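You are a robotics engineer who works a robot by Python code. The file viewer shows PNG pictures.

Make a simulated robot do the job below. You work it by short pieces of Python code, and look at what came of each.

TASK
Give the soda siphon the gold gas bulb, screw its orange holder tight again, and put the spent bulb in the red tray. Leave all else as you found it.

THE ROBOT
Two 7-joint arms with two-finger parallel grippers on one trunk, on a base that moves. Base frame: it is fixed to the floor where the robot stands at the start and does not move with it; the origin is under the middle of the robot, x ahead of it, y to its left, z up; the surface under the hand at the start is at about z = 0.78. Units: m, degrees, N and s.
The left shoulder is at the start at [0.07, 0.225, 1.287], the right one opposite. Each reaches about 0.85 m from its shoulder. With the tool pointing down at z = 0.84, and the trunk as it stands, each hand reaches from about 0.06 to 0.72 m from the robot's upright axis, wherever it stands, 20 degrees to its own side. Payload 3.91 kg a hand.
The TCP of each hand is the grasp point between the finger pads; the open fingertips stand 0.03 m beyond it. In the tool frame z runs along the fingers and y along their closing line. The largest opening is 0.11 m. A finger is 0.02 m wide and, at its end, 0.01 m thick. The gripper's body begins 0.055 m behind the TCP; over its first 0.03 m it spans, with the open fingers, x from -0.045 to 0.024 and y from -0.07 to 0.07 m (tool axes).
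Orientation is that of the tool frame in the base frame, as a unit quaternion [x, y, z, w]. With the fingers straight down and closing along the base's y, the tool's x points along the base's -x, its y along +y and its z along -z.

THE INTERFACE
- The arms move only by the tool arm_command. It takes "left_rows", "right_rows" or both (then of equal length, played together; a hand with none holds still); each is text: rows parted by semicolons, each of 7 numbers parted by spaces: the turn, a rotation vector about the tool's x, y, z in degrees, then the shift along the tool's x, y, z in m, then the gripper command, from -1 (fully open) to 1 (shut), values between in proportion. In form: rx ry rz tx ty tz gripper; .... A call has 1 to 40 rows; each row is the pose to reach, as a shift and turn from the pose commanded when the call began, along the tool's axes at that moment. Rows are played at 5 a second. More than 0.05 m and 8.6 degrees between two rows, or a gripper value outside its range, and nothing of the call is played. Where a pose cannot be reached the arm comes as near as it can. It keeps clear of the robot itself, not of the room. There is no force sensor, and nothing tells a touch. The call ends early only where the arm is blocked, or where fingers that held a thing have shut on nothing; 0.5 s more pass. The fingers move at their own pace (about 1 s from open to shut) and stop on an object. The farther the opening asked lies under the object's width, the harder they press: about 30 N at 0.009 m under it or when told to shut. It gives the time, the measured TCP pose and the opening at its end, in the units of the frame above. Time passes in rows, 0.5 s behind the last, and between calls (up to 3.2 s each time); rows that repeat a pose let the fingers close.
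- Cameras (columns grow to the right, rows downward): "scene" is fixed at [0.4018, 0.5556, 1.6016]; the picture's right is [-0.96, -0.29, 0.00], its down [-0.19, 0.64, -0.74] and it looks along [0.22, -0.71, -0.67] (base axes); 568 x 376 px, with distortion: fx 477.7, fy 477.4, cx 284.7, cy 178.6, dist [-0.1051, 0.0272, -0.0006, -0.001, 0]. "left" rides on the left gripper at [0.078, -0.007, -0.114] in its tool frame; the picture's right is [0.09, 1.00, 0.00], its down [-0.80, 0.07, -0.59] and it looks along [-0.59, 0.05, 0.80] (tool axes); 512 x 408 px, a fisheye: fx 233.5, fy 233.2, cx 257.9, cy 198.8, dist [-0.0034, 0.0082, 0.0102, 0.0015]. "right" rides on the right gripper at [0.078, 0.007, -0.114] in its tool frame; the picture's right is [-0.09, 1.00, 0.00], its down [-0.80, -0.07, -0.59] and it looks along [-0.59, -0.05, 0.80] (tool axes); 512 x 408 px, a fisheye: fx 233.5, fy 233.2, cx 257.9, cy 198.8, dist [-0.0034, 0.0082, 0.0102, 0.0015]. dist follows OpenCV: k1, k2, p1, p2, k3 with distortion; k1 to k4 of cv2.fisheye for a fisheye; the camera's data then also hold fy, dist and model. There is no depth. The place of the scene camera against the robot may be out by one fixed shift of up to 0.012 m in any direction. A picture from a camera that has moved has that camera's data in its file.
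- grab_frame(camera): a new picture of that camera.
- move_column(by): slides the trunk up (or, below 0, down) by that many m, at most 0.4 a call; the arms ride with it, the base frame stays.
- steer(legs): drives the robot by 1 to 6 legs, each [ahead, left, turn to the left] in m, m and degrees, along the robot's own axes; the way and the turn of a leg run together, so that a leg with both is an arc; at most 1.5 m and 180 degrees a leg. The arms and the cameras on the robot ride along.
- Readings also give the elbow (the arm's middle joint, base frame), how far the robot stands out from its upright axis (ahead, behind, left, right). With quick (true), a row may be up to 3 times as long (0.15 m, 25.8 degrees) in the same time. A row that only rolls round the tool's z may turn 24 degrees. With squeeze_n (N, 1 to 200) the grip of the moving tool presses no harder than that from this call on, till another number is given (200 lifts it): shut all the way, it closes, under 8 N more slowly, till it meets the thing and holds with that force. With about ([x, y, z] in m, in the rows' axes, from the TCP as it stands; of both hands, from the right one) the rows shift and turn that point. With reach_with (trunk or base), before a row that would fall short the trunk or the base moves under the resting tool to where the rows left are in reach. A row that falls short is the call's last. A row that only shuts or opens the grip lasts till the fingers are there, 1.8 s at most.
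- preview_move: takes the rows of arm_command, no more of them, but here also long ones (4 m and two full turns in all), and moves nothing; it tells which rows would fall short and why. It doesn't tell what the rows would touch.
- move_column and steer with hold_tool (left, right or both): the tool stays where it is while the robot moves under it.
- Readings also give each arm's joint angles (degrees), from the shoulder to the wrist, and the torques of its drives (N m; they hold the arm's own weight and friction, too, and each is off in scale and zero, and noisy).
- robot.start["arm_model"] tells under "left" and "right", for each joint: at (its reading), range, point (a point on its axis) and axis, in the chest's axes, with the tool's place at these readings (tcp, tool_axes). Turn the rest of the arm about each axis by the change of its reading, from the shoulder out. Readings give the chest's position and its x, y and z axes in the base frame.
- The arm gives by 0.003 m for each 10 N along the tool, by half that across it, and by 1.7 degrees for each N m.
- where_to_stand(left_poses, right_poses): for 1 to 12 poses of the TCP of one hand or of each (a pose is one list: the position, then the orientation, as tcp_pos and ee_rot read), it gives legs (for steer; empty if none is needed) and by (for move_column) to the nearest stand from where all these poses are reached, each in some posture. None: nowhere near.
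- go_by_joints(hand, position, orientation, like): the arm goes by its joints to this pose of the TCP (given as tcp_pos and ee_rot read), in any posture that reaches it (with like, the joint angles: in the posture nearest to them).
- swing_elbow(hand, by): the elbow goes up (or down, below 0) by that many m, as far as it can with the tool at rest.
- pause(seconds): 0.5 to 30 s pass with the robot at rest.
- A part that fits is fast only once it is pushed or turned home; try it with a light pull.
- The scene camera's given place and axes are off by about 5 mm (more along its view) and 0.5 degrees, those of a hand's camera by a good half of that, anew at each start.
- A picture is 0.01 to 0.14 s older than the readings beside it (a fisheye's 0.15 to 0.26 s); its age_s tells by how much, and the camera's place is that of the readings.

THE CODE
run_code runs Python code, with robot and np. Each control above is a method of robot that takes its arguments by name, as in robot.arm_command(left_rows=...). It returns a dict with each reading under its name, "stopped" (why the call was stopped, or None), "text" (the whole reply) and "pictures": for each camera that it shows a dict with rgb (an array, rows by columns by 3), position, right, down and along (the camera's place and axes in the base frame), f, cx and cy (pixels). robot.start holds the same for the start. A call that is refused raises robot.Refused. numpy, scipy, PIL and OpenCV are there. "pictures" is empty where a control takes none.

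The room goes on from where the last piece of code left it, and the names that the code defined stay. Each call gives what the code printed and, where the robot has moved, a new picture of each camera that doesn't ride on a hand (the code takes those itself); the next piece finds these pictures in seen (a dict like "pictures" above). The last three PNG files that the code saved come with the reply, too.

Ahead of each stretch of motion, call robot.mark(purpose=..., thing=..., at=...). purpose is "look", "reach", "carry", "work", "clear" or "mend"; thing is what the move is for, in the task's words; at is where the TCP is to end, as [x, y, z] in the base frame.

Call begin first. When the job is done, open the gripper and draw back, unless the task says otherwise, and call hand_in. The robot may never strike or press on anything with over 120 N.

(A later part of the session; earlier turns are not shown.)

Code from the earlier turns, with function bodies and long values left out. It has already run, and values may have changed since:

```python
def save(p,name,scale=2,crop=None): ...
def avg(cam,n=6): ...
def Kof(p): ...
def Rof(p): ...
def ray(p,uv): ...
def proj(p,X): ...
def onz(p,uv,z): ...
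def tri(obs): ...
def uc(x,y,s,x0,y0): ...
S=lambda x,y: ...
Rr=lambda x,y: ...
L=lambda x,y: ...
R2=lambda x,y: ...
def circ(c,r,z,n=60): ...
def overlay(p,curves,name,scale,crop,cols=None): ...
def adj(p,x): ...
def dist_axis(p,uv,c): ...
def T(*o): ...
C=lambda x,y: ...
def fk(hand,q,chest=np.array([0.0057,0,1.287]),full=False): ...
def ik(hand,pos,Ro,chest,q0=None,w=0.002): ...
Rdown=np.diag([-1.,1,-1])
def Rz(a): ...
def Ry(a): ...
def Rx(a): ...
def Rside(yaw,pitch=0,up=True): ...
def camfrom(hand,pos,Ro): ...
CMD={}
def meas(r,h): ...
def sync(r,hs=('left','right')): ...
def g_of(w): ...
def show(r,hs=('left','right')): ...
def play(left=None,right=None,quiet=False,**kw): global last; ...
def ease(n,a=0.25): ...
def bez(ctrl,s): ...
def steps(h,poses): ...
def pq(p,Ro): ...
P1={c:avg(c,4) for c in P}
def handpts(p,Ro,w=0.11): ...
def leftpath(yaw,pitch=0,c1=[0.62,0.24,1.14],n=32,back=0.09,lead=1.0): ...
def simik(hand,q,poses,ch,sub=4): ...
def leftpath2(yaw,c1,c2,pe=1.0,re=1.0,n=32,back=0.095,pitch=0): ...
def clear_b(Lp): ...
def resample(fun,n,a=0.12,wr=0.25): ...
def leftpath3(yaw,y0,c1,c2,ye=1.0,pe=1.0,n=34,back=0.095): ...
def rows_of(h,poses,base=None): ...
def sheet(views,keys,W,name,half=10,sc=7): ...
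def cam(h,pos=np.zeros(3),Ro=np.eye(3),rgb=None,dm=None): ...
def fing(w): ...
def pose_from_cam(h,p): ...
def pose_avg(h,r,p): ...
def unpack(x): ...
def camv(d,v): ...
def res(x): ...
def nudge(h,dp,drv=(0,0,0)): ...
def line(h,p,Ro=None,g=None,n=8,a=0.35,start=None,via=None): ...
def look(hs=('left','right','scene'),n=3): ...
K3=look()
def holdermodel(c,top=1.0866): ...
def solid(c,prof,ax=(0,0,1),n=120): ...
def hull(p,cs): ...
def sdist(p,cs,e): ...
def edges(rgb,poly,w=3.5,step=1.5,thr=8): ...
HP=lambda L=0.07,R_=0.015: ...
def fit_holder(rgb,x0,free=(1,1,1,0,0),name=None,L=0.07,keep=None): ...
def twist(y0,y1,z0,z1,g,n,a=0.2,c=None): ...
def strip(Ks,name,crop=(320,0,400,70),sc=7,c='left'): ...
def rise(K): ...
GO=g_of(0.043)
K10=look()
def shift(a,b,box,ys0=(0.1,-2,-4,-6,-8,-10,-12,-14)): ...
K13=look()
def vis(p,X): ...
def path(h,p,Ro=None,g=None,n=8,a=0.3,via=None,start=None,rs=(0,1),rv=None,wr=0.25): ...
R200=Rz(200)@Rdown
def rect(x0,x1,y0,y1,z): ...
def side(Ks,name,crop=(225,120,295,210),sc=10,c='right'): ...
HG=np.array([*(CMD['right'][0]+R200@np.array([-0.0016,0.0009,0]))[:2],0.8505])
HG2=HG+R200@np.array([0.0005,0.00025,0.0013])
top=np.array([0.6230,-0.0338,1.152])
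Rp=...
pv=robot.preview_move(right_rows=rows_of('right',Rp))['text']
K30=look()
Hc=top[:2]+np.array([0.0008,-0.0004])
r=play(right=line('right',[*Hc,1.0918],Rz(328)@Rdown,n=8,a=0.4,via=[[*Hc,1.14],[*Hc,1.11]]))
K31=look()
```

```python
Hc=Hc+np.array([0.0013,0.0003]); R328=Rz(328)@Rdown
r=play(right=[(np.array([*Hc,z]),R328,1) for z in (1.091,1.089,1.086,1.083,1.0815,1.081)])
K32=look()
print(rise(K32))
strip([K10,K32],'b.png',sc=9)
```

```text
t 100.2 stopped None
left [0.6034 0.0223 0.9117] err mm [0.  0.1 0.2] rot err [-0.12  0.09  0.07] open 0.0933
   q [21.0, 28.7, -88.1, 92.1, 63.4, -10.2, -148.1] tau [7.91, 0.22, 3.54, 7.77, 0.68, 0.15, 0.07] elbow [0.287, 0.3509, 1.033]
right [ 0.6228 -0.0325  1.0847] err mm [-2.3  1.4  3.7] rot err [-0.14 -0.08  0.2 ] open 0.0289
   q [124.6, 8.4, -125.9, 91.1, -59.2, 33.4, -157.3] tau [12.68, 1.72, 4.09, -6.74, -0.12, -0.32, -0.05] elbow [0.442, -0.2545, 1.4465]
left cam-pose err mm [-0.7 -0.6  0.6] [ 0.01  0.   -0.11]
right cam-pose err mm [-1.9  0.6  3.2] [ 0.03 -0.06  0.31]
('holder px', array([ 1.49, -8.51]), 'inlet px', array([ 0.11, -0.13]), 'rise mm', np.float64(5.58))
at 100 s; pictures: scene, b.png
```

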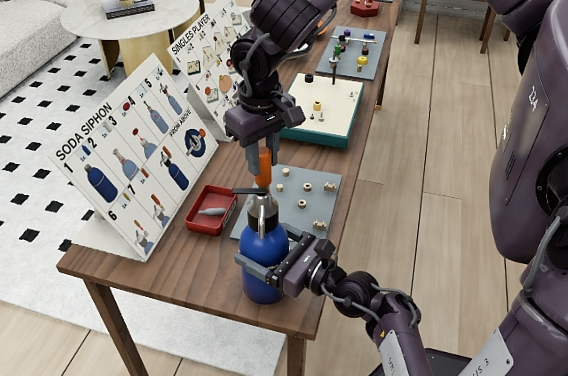

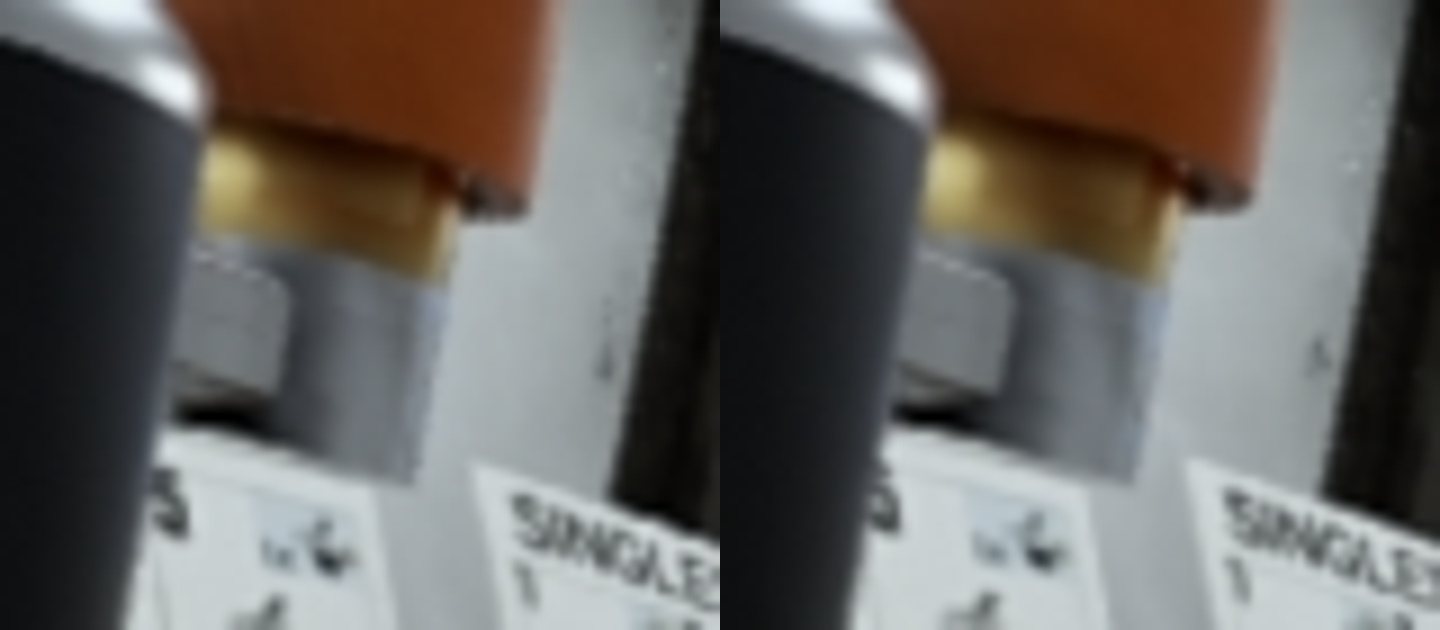

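```python
robot.mark(purpose="work",thing="orange holder",at=[*map(float,Hc),1.0797])
r=play(right=twist(328,15,1.081,1.0797,1,18,0.2)); YAW=15
K33=look(); print(rise(K33))
for fr in ((1,1,0,0,0),(1,1,1,0,0)): print(fit_holder(K33['right']['rgb'],[0,0,-0.0102,0,0],free=fr))
strip([K32,K33],'b.png',sc=9)
```

```text
t 104.1 stopped None
left [0.6036 0.0222 0.9118] err mm [ 0.2 -0.   0.3] rot err [-0.01  0.24 -0.01] open 0.0933
   q [21.1, 28.8, -88.1, 92.5, 63.4, -10.4, -148.3] tau [8.31, 0.62, 3.69, 7.32, 1.42, 0.57, 0.07] elbow [0.2919, 0.3507, 1.0304]
right [ 0.6244 -0.0333  1.0808] err mm [-0.7  0.6  1.1] rot err [ 0.11  0.01 -0.18] open 0.0289
   q [116.4, 12.2, -114.8, 88.2, -71.8, 26.1, 149.6] tau [13.28, 0.92, 5.31, -5.91, -0.42, -0.36, -0.06] elbow [0.4597, -0.2715, 1.4099]
left cam-pose err mm [-0.6 -0.7  0.5] [ 0.06  0.04 -0.1 ]
right cam-pose err mm [0.3 0.  2.6] [ 0.11 -0.15 -0.03]
('holder px', array([ 0.99, -6.23]), 'inlet px', array([ 0.14, -0.13]), 'rise mm', np.float64(4.07))
(array([  0.51,   0.16, -10.2 ,   0.  ,   0.  ]), 0.47, 129)
(array([ 0.26,  0.16, -9.88,  0.  ,  0.  ]), 0.57, 134)
at 104 s; pictures: scene, b.png
```

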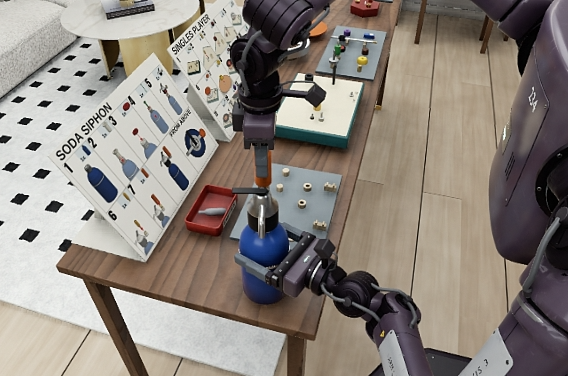

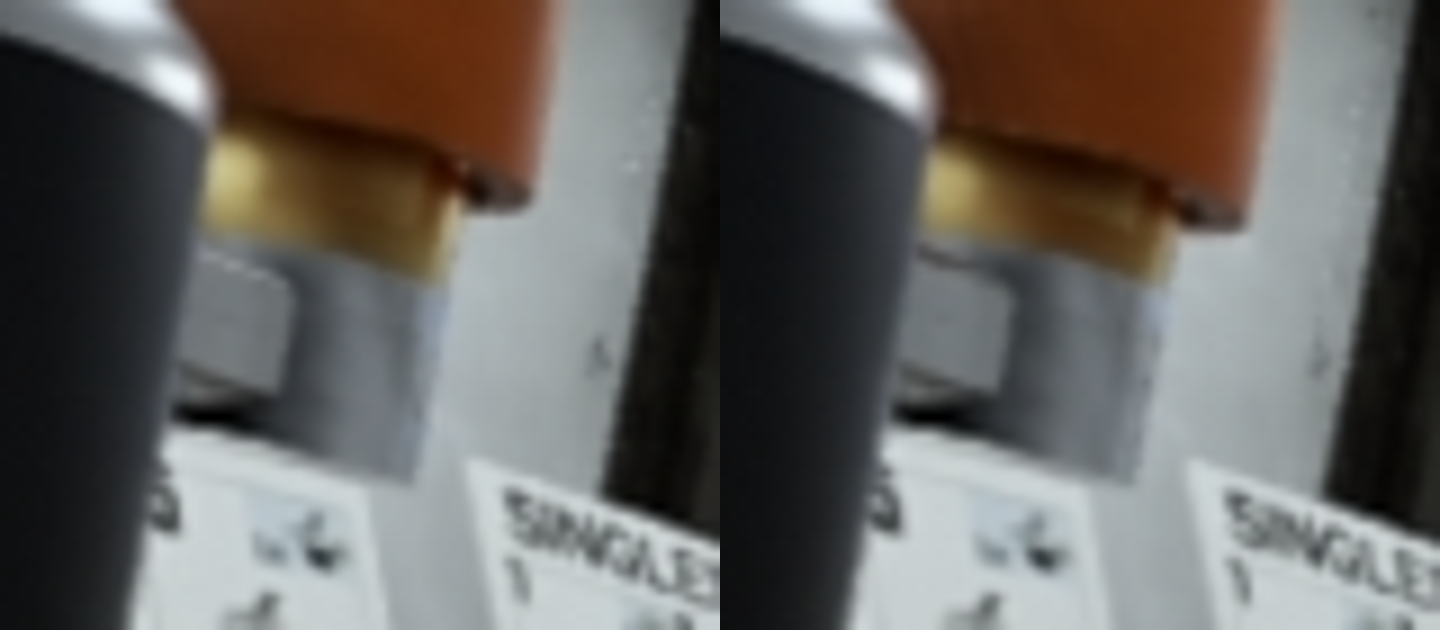

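```python
def regrip(y1,z):
    global Hc,YAW
    robot.mark(purpose="reach",thing="orange holder",at=[*map(float,Hc),z])
    n=int(np.ceil(abs(y1-YAW)/20))
    play(right=[(*CMD['right'],GO)]+twist(YAW,y1,CMD['right'][0][2],z,GO,n,0.15),quiet=True); YAW=y1
    K=look(('right',),2); f=fit_holder(K['right']['rgb'],[0,0,-0.0102,0,0],free=(1,1,0,0,0)); f3=fit_holder(K['right']['rgb'],[0,0,-0.0102,0,0]); print(f,f3)
    d=(f[0][:2]+f3[0][:2])/2000; assert np.abs(d).max()<0.003
    Hc=Hc+0.8*(CMD['right'][1]@np.array([d[0],d[1]-0.0001,0]))[:2]; print('Hc',Hc)
def stroke(y1,z0,z1,n,a=0.15):
    global YAW
    robot.mark(purpose="work",thing="orange holder",at=[*map(float,Hc),z1])
    p=np.array([*Hc,z0]); Ro=Rz(YAW)@Rdown
    r=play(right=[(p,Ro,g_of(0.036)),(p,Ro,1),(p,Ro,1)]+twist(YAW,y1,z0,z1,1,n,a)); YAW=y1
    K=look(); print(rise(K)); return K
regrip(335,1.0814)
K34=stroke(15,1.0814,1.0792,17)
assert abs(rise(K34)[-1]-2.38)<0.4
regrip(335,1.0796)
K35=stroke(15,1.0796,1.0774,17)
strip([K3,K35],'b.png',sc=9)
```

```text
right cam-pose err mm [-1.9 -1.  -0.3] [ 0.06 -0.13  0.04]
(array([ -0.57,   1.68, -10.2 ,   0.  ,   0.  ]), 0.34, 136) (array([-0.74,  1.67, -9.9 ,  0.  ,  0.  ]), 0.32, 137)
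Hc [ 0.6261074 -0.0329795]
t 113.2 stopped None
left [0.6036 0.0222 0.9118] err mm [ 0.2 -0.   0.3] rot err [-0.05 -0.   -0.03] open 0.0933
   q [21.1, 28.7, -88.1, 92.3, 63.5, -10.3, -148.3] tau [8.25, 0.54, 3.75, 7.45, 1.3, 0.02, 0.03] elbow [0.2928, 0.3498, 1.0311]
right [ 0.6237 -0.0336  1.0805] err mm [-2.4 -0.6  1.3] rot err [ 0.11  0.01 -0.05] open 0.0294
   q [114.9, 12.5, -113.2, 87.6, -73.4, 24.8, 148.7] tau [13.72, 1.15, 5.38, -5.45, -0.59, -0.37, -0.01] elbow [0.4623, -0.2708, 1.4047]
left cam-pose err mm [-0.5 -0.8  0.6] [ 0.1  -0.04 -0.06]
right cam-pose err mm [-0.9 -0.6  1.4] [0.04 0.03 0.14]
('holder px', array([ 0.51, -3.58]), 'inlet px', array([ 0.01, -0.19]), 'rise mm', np.float64(2.26))
right cam-pose err mm [-2.5 -0.6  0.6] [-0.07 -0.08  0.39]
(array([  0.03,  -0.57, -10.2 ,   0.  ,   0.  ]), 0.26, 122) (array([  0.35,  -0.53, -11.01,   0.  ,   0.  ]), 0.33, 120)
Hc [ 0.62574988 -0.03338655]
t 122.4 stopped None
left [0.6037 0.0224 0.9117] err mm [0.3 0.2 0.2] rot err [-0.12  0.09 -0.09] open 0.0933
   q [21.0, 28.7, -88.2, 92.3, 63.5, -10.2, -148.2] tau [7.61, 0.46, 3.8, 6.9, 1.31, 0.02, -0.03] elbow [0.2884, 0.3492, 1.0351]
right [ 0.623  -0.0325  1.0783] err mm [-2.7  0.9  0.9] rot err [ 0.01 -0.11 -0.3 ] open 0.029
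   q [116.1, 11.9, -115.3, 88.3, -71.1, 25.9, 150.0] tau [15.07, 1.64, 6.03, -4.33, -0.5, -0.09, -0.02] elbow [0.4596, -0.2715, 1.4122]
left cam-pose err mm [-0.5 -0.4  0.5] [ 0.02 -0.04 -0.14]
right cam-pose err mm [-1.6  0.2  0.1] [ 0.   -0.02  0.02]
('holder px', array([ 0.11, -1.22]), 'inlet px', array([ 0.05, -0.13]), 'rise mm', np.float64(0.73))
at 122 s; pictures: scene, b.png
```

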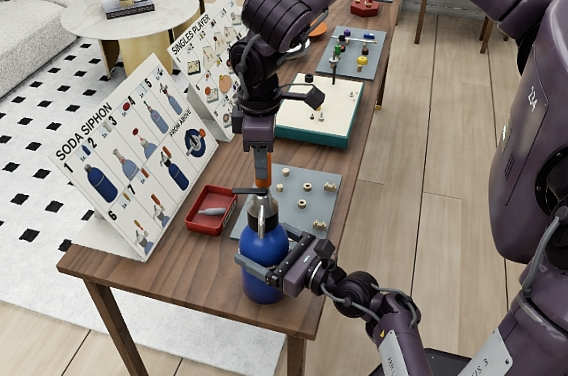

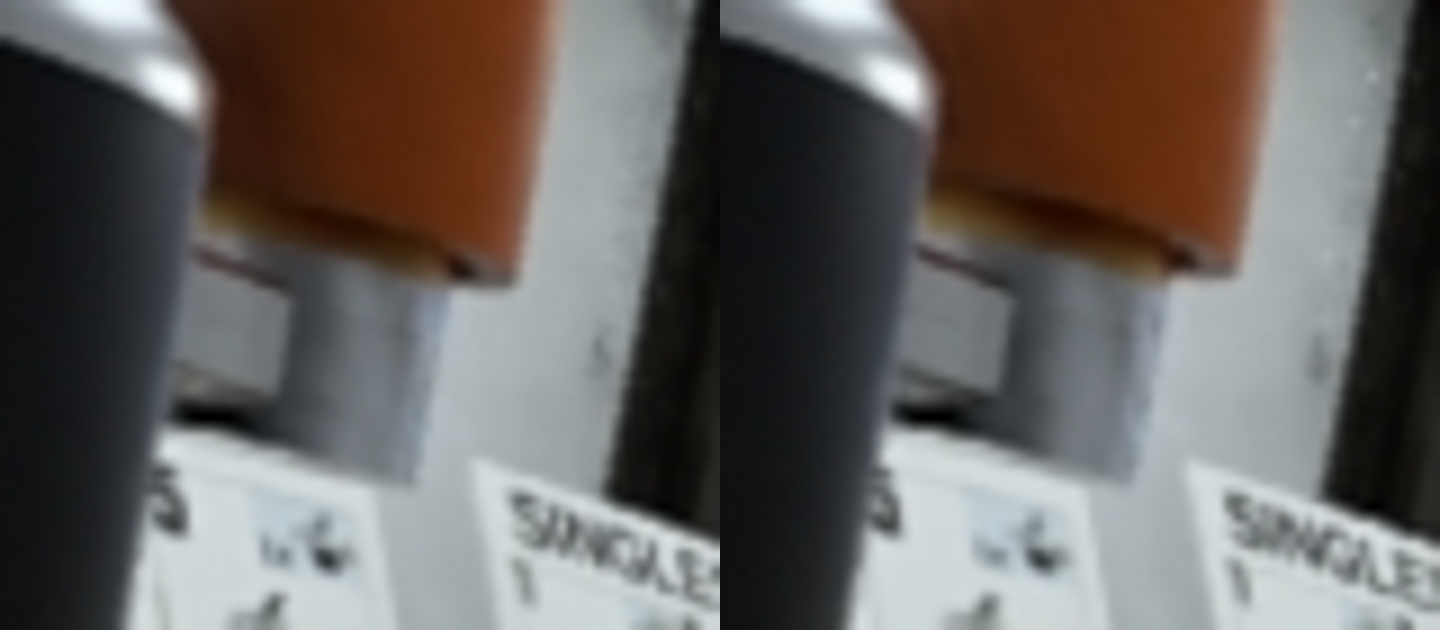

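```python
regrip(205,1.0779)
K36=stroke(80,1.0779,1.0768,11,0.4)
strip([K3,K36],'b.png',sc=9)
```

```text
right cam-pose err mm [ 0.8 -1.5 -1.2] [-0.28  0.2   0.25]
(array([ -0.99,  -1.34, -10.2 ,   0.  ,   0.  ]), 0.31, 151) (array([ -0.28,  -1.27, -11.21,   0.  ,   0.  ]), 0.18, 152)
Hc [ 0.62481446 -0.03258255]
t 128.8 stopped None
left [0.6036 0.0224 0.9117] err mm [0.2 0.2 0.2] rot err [-0.05  0.   -0.35] open 0.0933
   q [21.2, 29.0, -88.2, 92.5, 63.2, -10.2, -148.0] tau [8.24, -0.1, 3.82, 7.41, 1.22, 0.1, -0.01] elbow [0.2915, 0.3534, 1.0342]
right [ 0.6233 -0.0332  1.0761] err mm [-1.5 -0.6 -0.7] rot err [-0.15  0.18  0.67] open 0.0291
   q [117.2, 11.5, -116.8, 88.6, -69.8, 27.0, 85.0] tau [14.55, 0.46, 6.49, -5.83, -0.11, 0.09, 0.18] elbow [0.4586, -0.27, 1.4135]
left cam-pose err mm [ 0.1 -1.3  1. ] [-0.03  0.05 -0.2 ]
right cam-pose err mm [-0.9 -1.   0.3] [-0.06  0.16  0.65]
('holder px', array([ 0.01, -0.22]), 'inlet px', array([ 0.16, -0.21]), 'rise mm', np.float64(0.01))
at 129 s; pictures: scene, b.png
```

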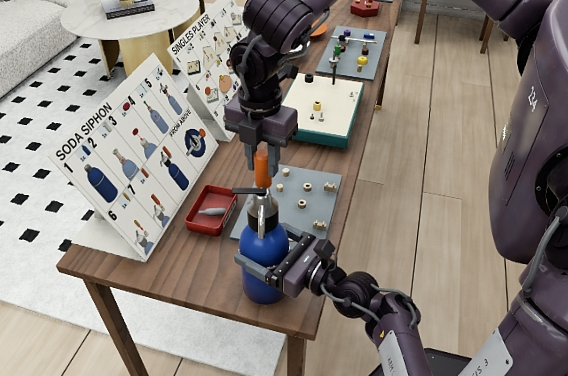

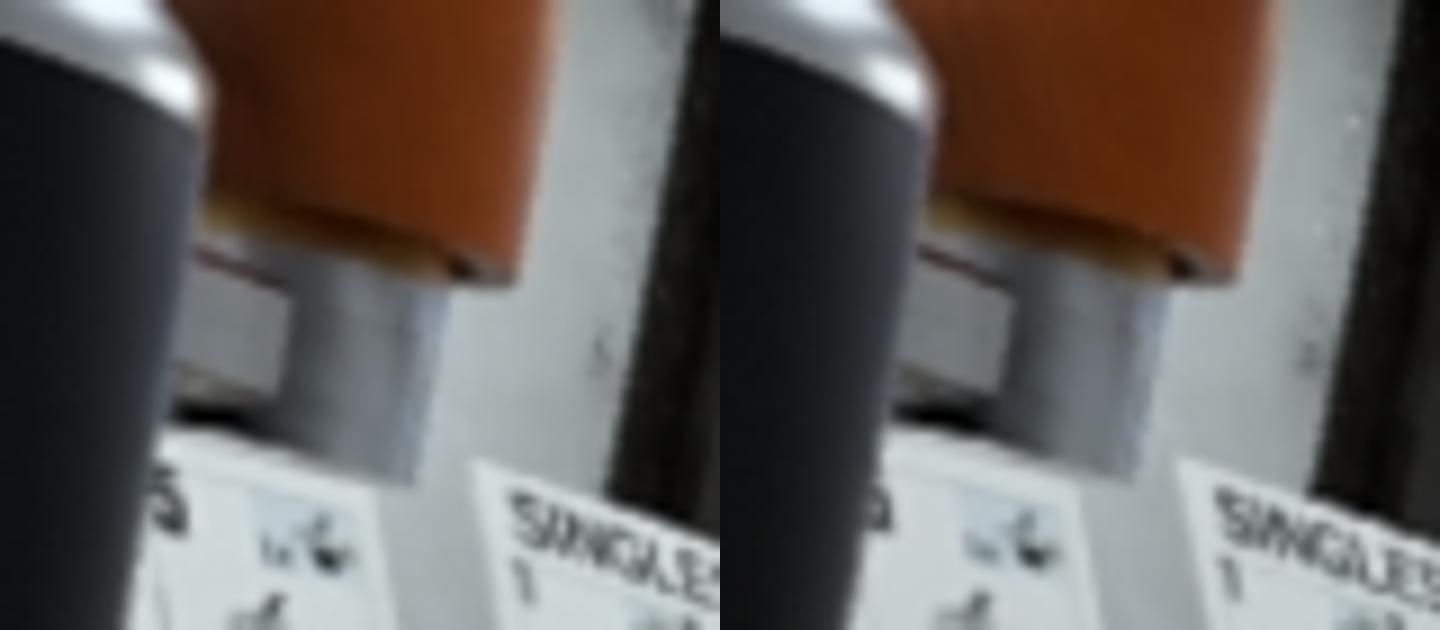

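```python
r=play(right=twist(80,60,1.0768,1.0767,1,4,0.3)); YAW=60
K37=look(); print(rise(K37))
print([robot.grab_frame(camera='scene').get('right_joint torques') for _ in range(3)])
strip([K3,K37],'b.png',sc=9)
```

```text
t 130.0 stopped None
left [0.6036 0.0222 0.9117] err mm [ 0.2 -0.   0.2] rot err [-0.12  0.09 -0.76] open 0.0933
   q [21.3, 29.3, -88.3, 92.7, 62.7, -10.0, -147.7] tau [8.0, 1.06, 4.08, 7.53, 1.6, 0.08, 0.02] elbow [0.2883, 0.3539, 1.0344]
right [ 0.6229 -0.0334  1.076 ] err mm [-1.9 -0.8 -0.7] rot err [ 0.06 -0.1   1.08] open 0.0288
   q [115.8, 12.2, -114.8, 88.5, -71.6, 25.5, 103.7] tau [15.13, 1.76, 7.35, -6.63, -0.24, -0.39, 0.58] elbow [0.4628, -0.2697, 1.4081]
left cam-pose err mm [ 0.1 -0.8  0.9] [-0.1   0.04 -0.84]
right cam-pose err mm [-0.6 -0.9  0.2] [0.   0.12 1.16]
('holder px', array([ 0.15, -0.11]), 'inlet px', array([ 0.1 , -0.26]), 'rise mm', np.float64(-0.1))
[None, None, None]
at 130 s; pictures: scene, b.png
```

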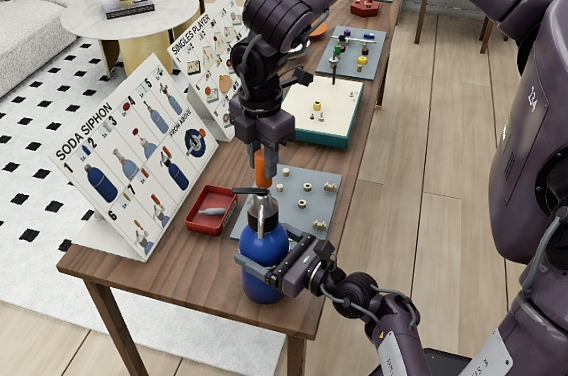

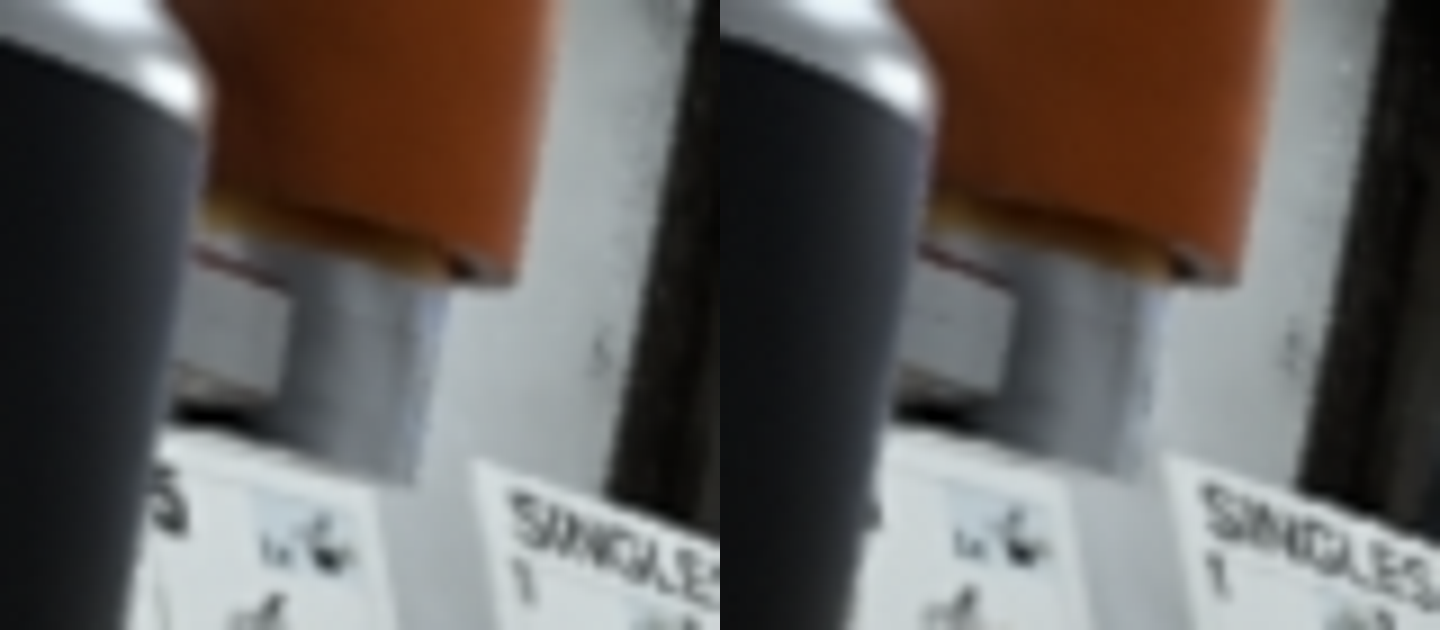

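```python
pR,RR=CMD['right']; pL,RLc=CMD['left']
Rend=pR+np.array([-0.02,-0.08,0.14]); Lend=pL-0.115*RLc[:,2]+np.array([0,0,0.005])
Rp=[(pR,RR,GO)]*2+path('right',Rend,RR,-1,n=11,a=0.4,via=[pR+[0,0,0.13]],start=(pR,RR,GO),rs=(0.3,0.9))
Lp=[(pL,RLc,1),(pL,RLc,-1),(pL,RLc,-1)]+line('left',Lend,RLc,-1,n=10,a=0.4,start=(pL,RLc,-1))
pv=robot.preview_move(left_rows=rows_of('left',Lp),right_rows=rows_of('right',Rp))['text']; print(pv); assert 'every row' in pv
robot.mark(purpose="clear",thing="orange holder and soda siphon",at=list(map(float,Rend)))
r=play(Lp,Rp)
K38=look()
side([{'scene':P1['scene']},K38],'a.png',(175,135,355,310),4,'scene'); save(K38['left'],'b.png',2.5); save(K38['right'],'c.png',2.5)
print('holder top vs start',shift(P1['scene']['rgb'],K38['scene']['rgb'],(250,146,275,165),(0.1,)),'head',shift(P1['scene']['rgb'],K38['scene']['rgb'],(232,185,280,230),(0.1,)),'tray',shift(P1['scene']['rgb'],K38['scene']['rgb'],(182,220,225,240),(0.1,)),'plate',shift(P1['scene']['rgb'],K38['scene']['rgb'],(305,215,340,262),(0.1,)))
```

```text
every row is in reach
t 133.8 stopped None
left [0.4922 0.056  0.9159] err mm [-1.2  0.3 -0.6] rot err [-0.11  0.17 -0.11] open 0.1103
   q [8.3, 37.5, -91.6, 106.0, 72.8, -0.7, -157.1] tau [4.58, 0.97, 2.03, 8.88, 1.04, 0.95, 0.04] elbow [0.2241, 0.3936, 1.0366]
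right [ 0.6017 -0.1129  1.216 ] err mm [-3.1 -0.3 -0.7] rot err [-0.06  0.1   0.16] open 0.1095
   q [141.4, 20.9, -124.2, 96.3, -73.3, 45.3, 97.3] tau [13.53, -0.37, 5.27, -8.45, -0.09, 0.09, -0.06] elbow [0.3749, -0.3174, 1.5012]
left cam-pose err mm [-0.3  0.7  0.1] [-0.07  0.11 -0.19]
right cam-pose err mm [-1.2 -1.3 -0.7] [ 0.01 -0.03  0.13]
holder top vs start [0.49482338 0.07787012] head [ 0.3728346  -0.03183077] tray [0.01505783 0.11655382] plate [-0.08576256  0.00547019]
at 134 s; pictures: scene, a.png, b.png, c.png
```

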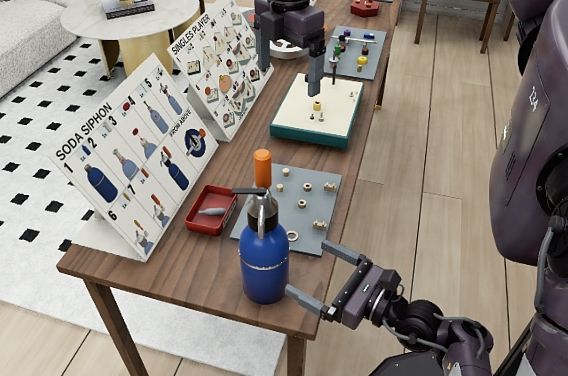

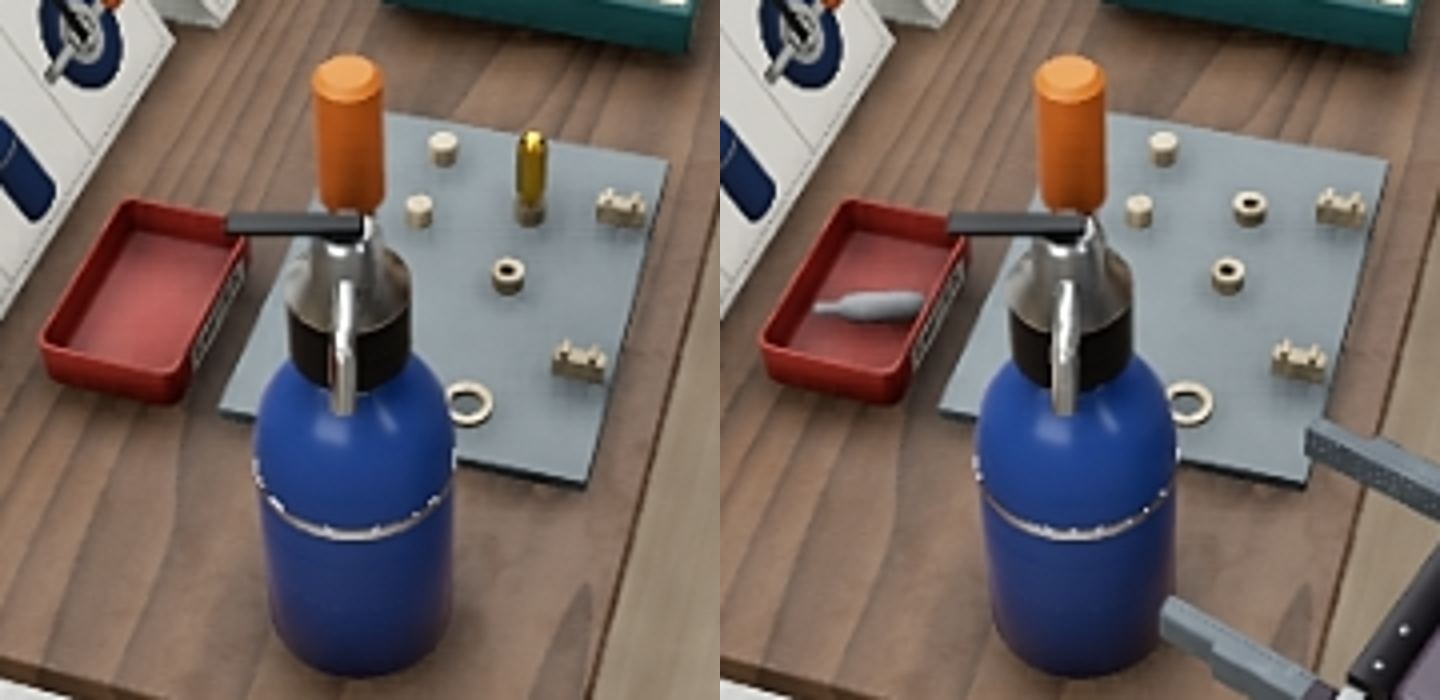

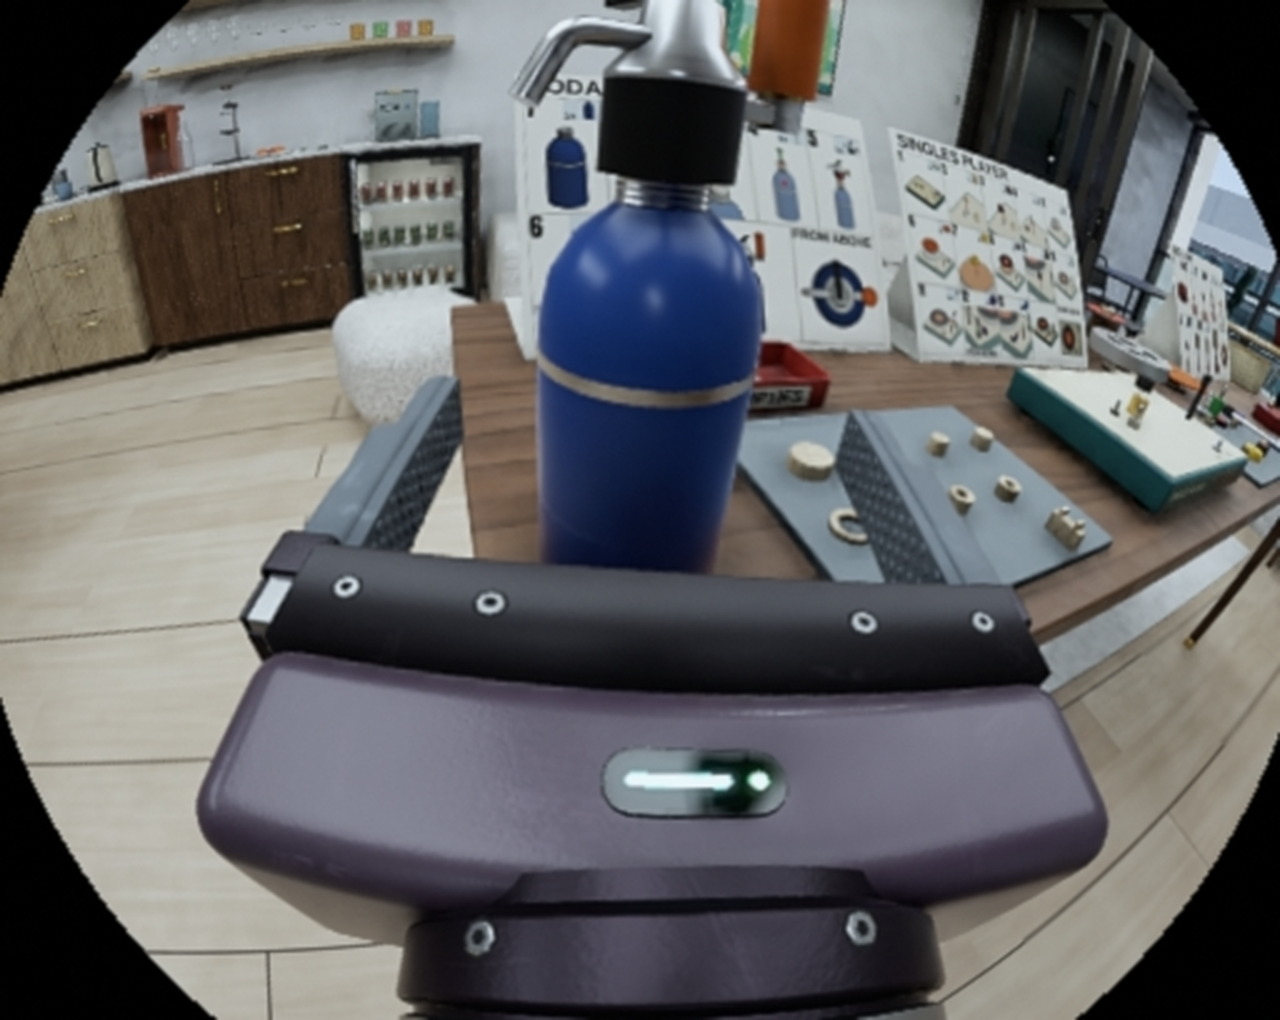

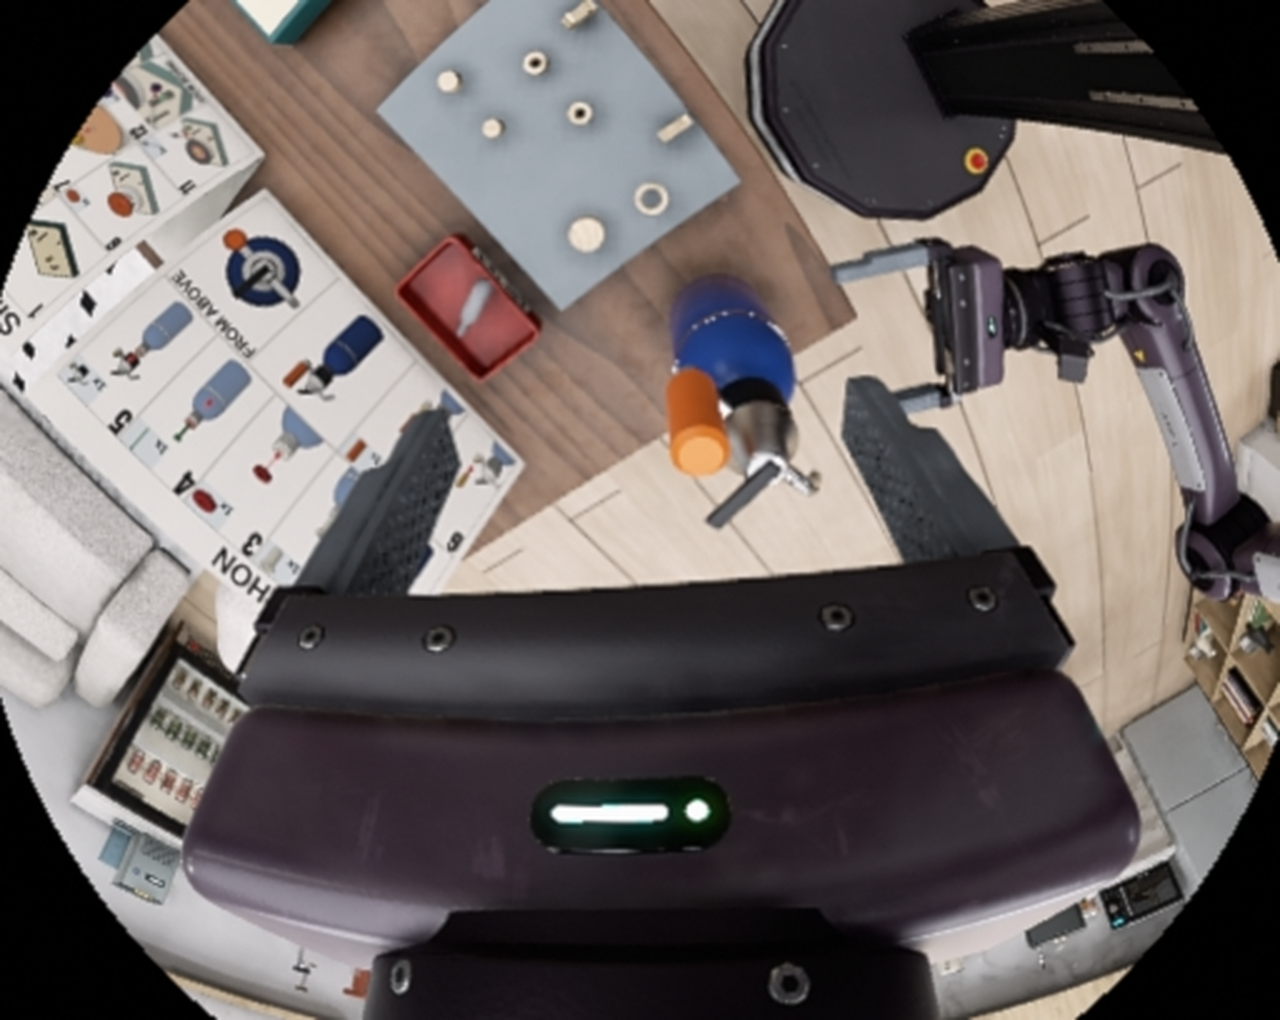

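Request:
hand_in()

```text
Handed in.
```

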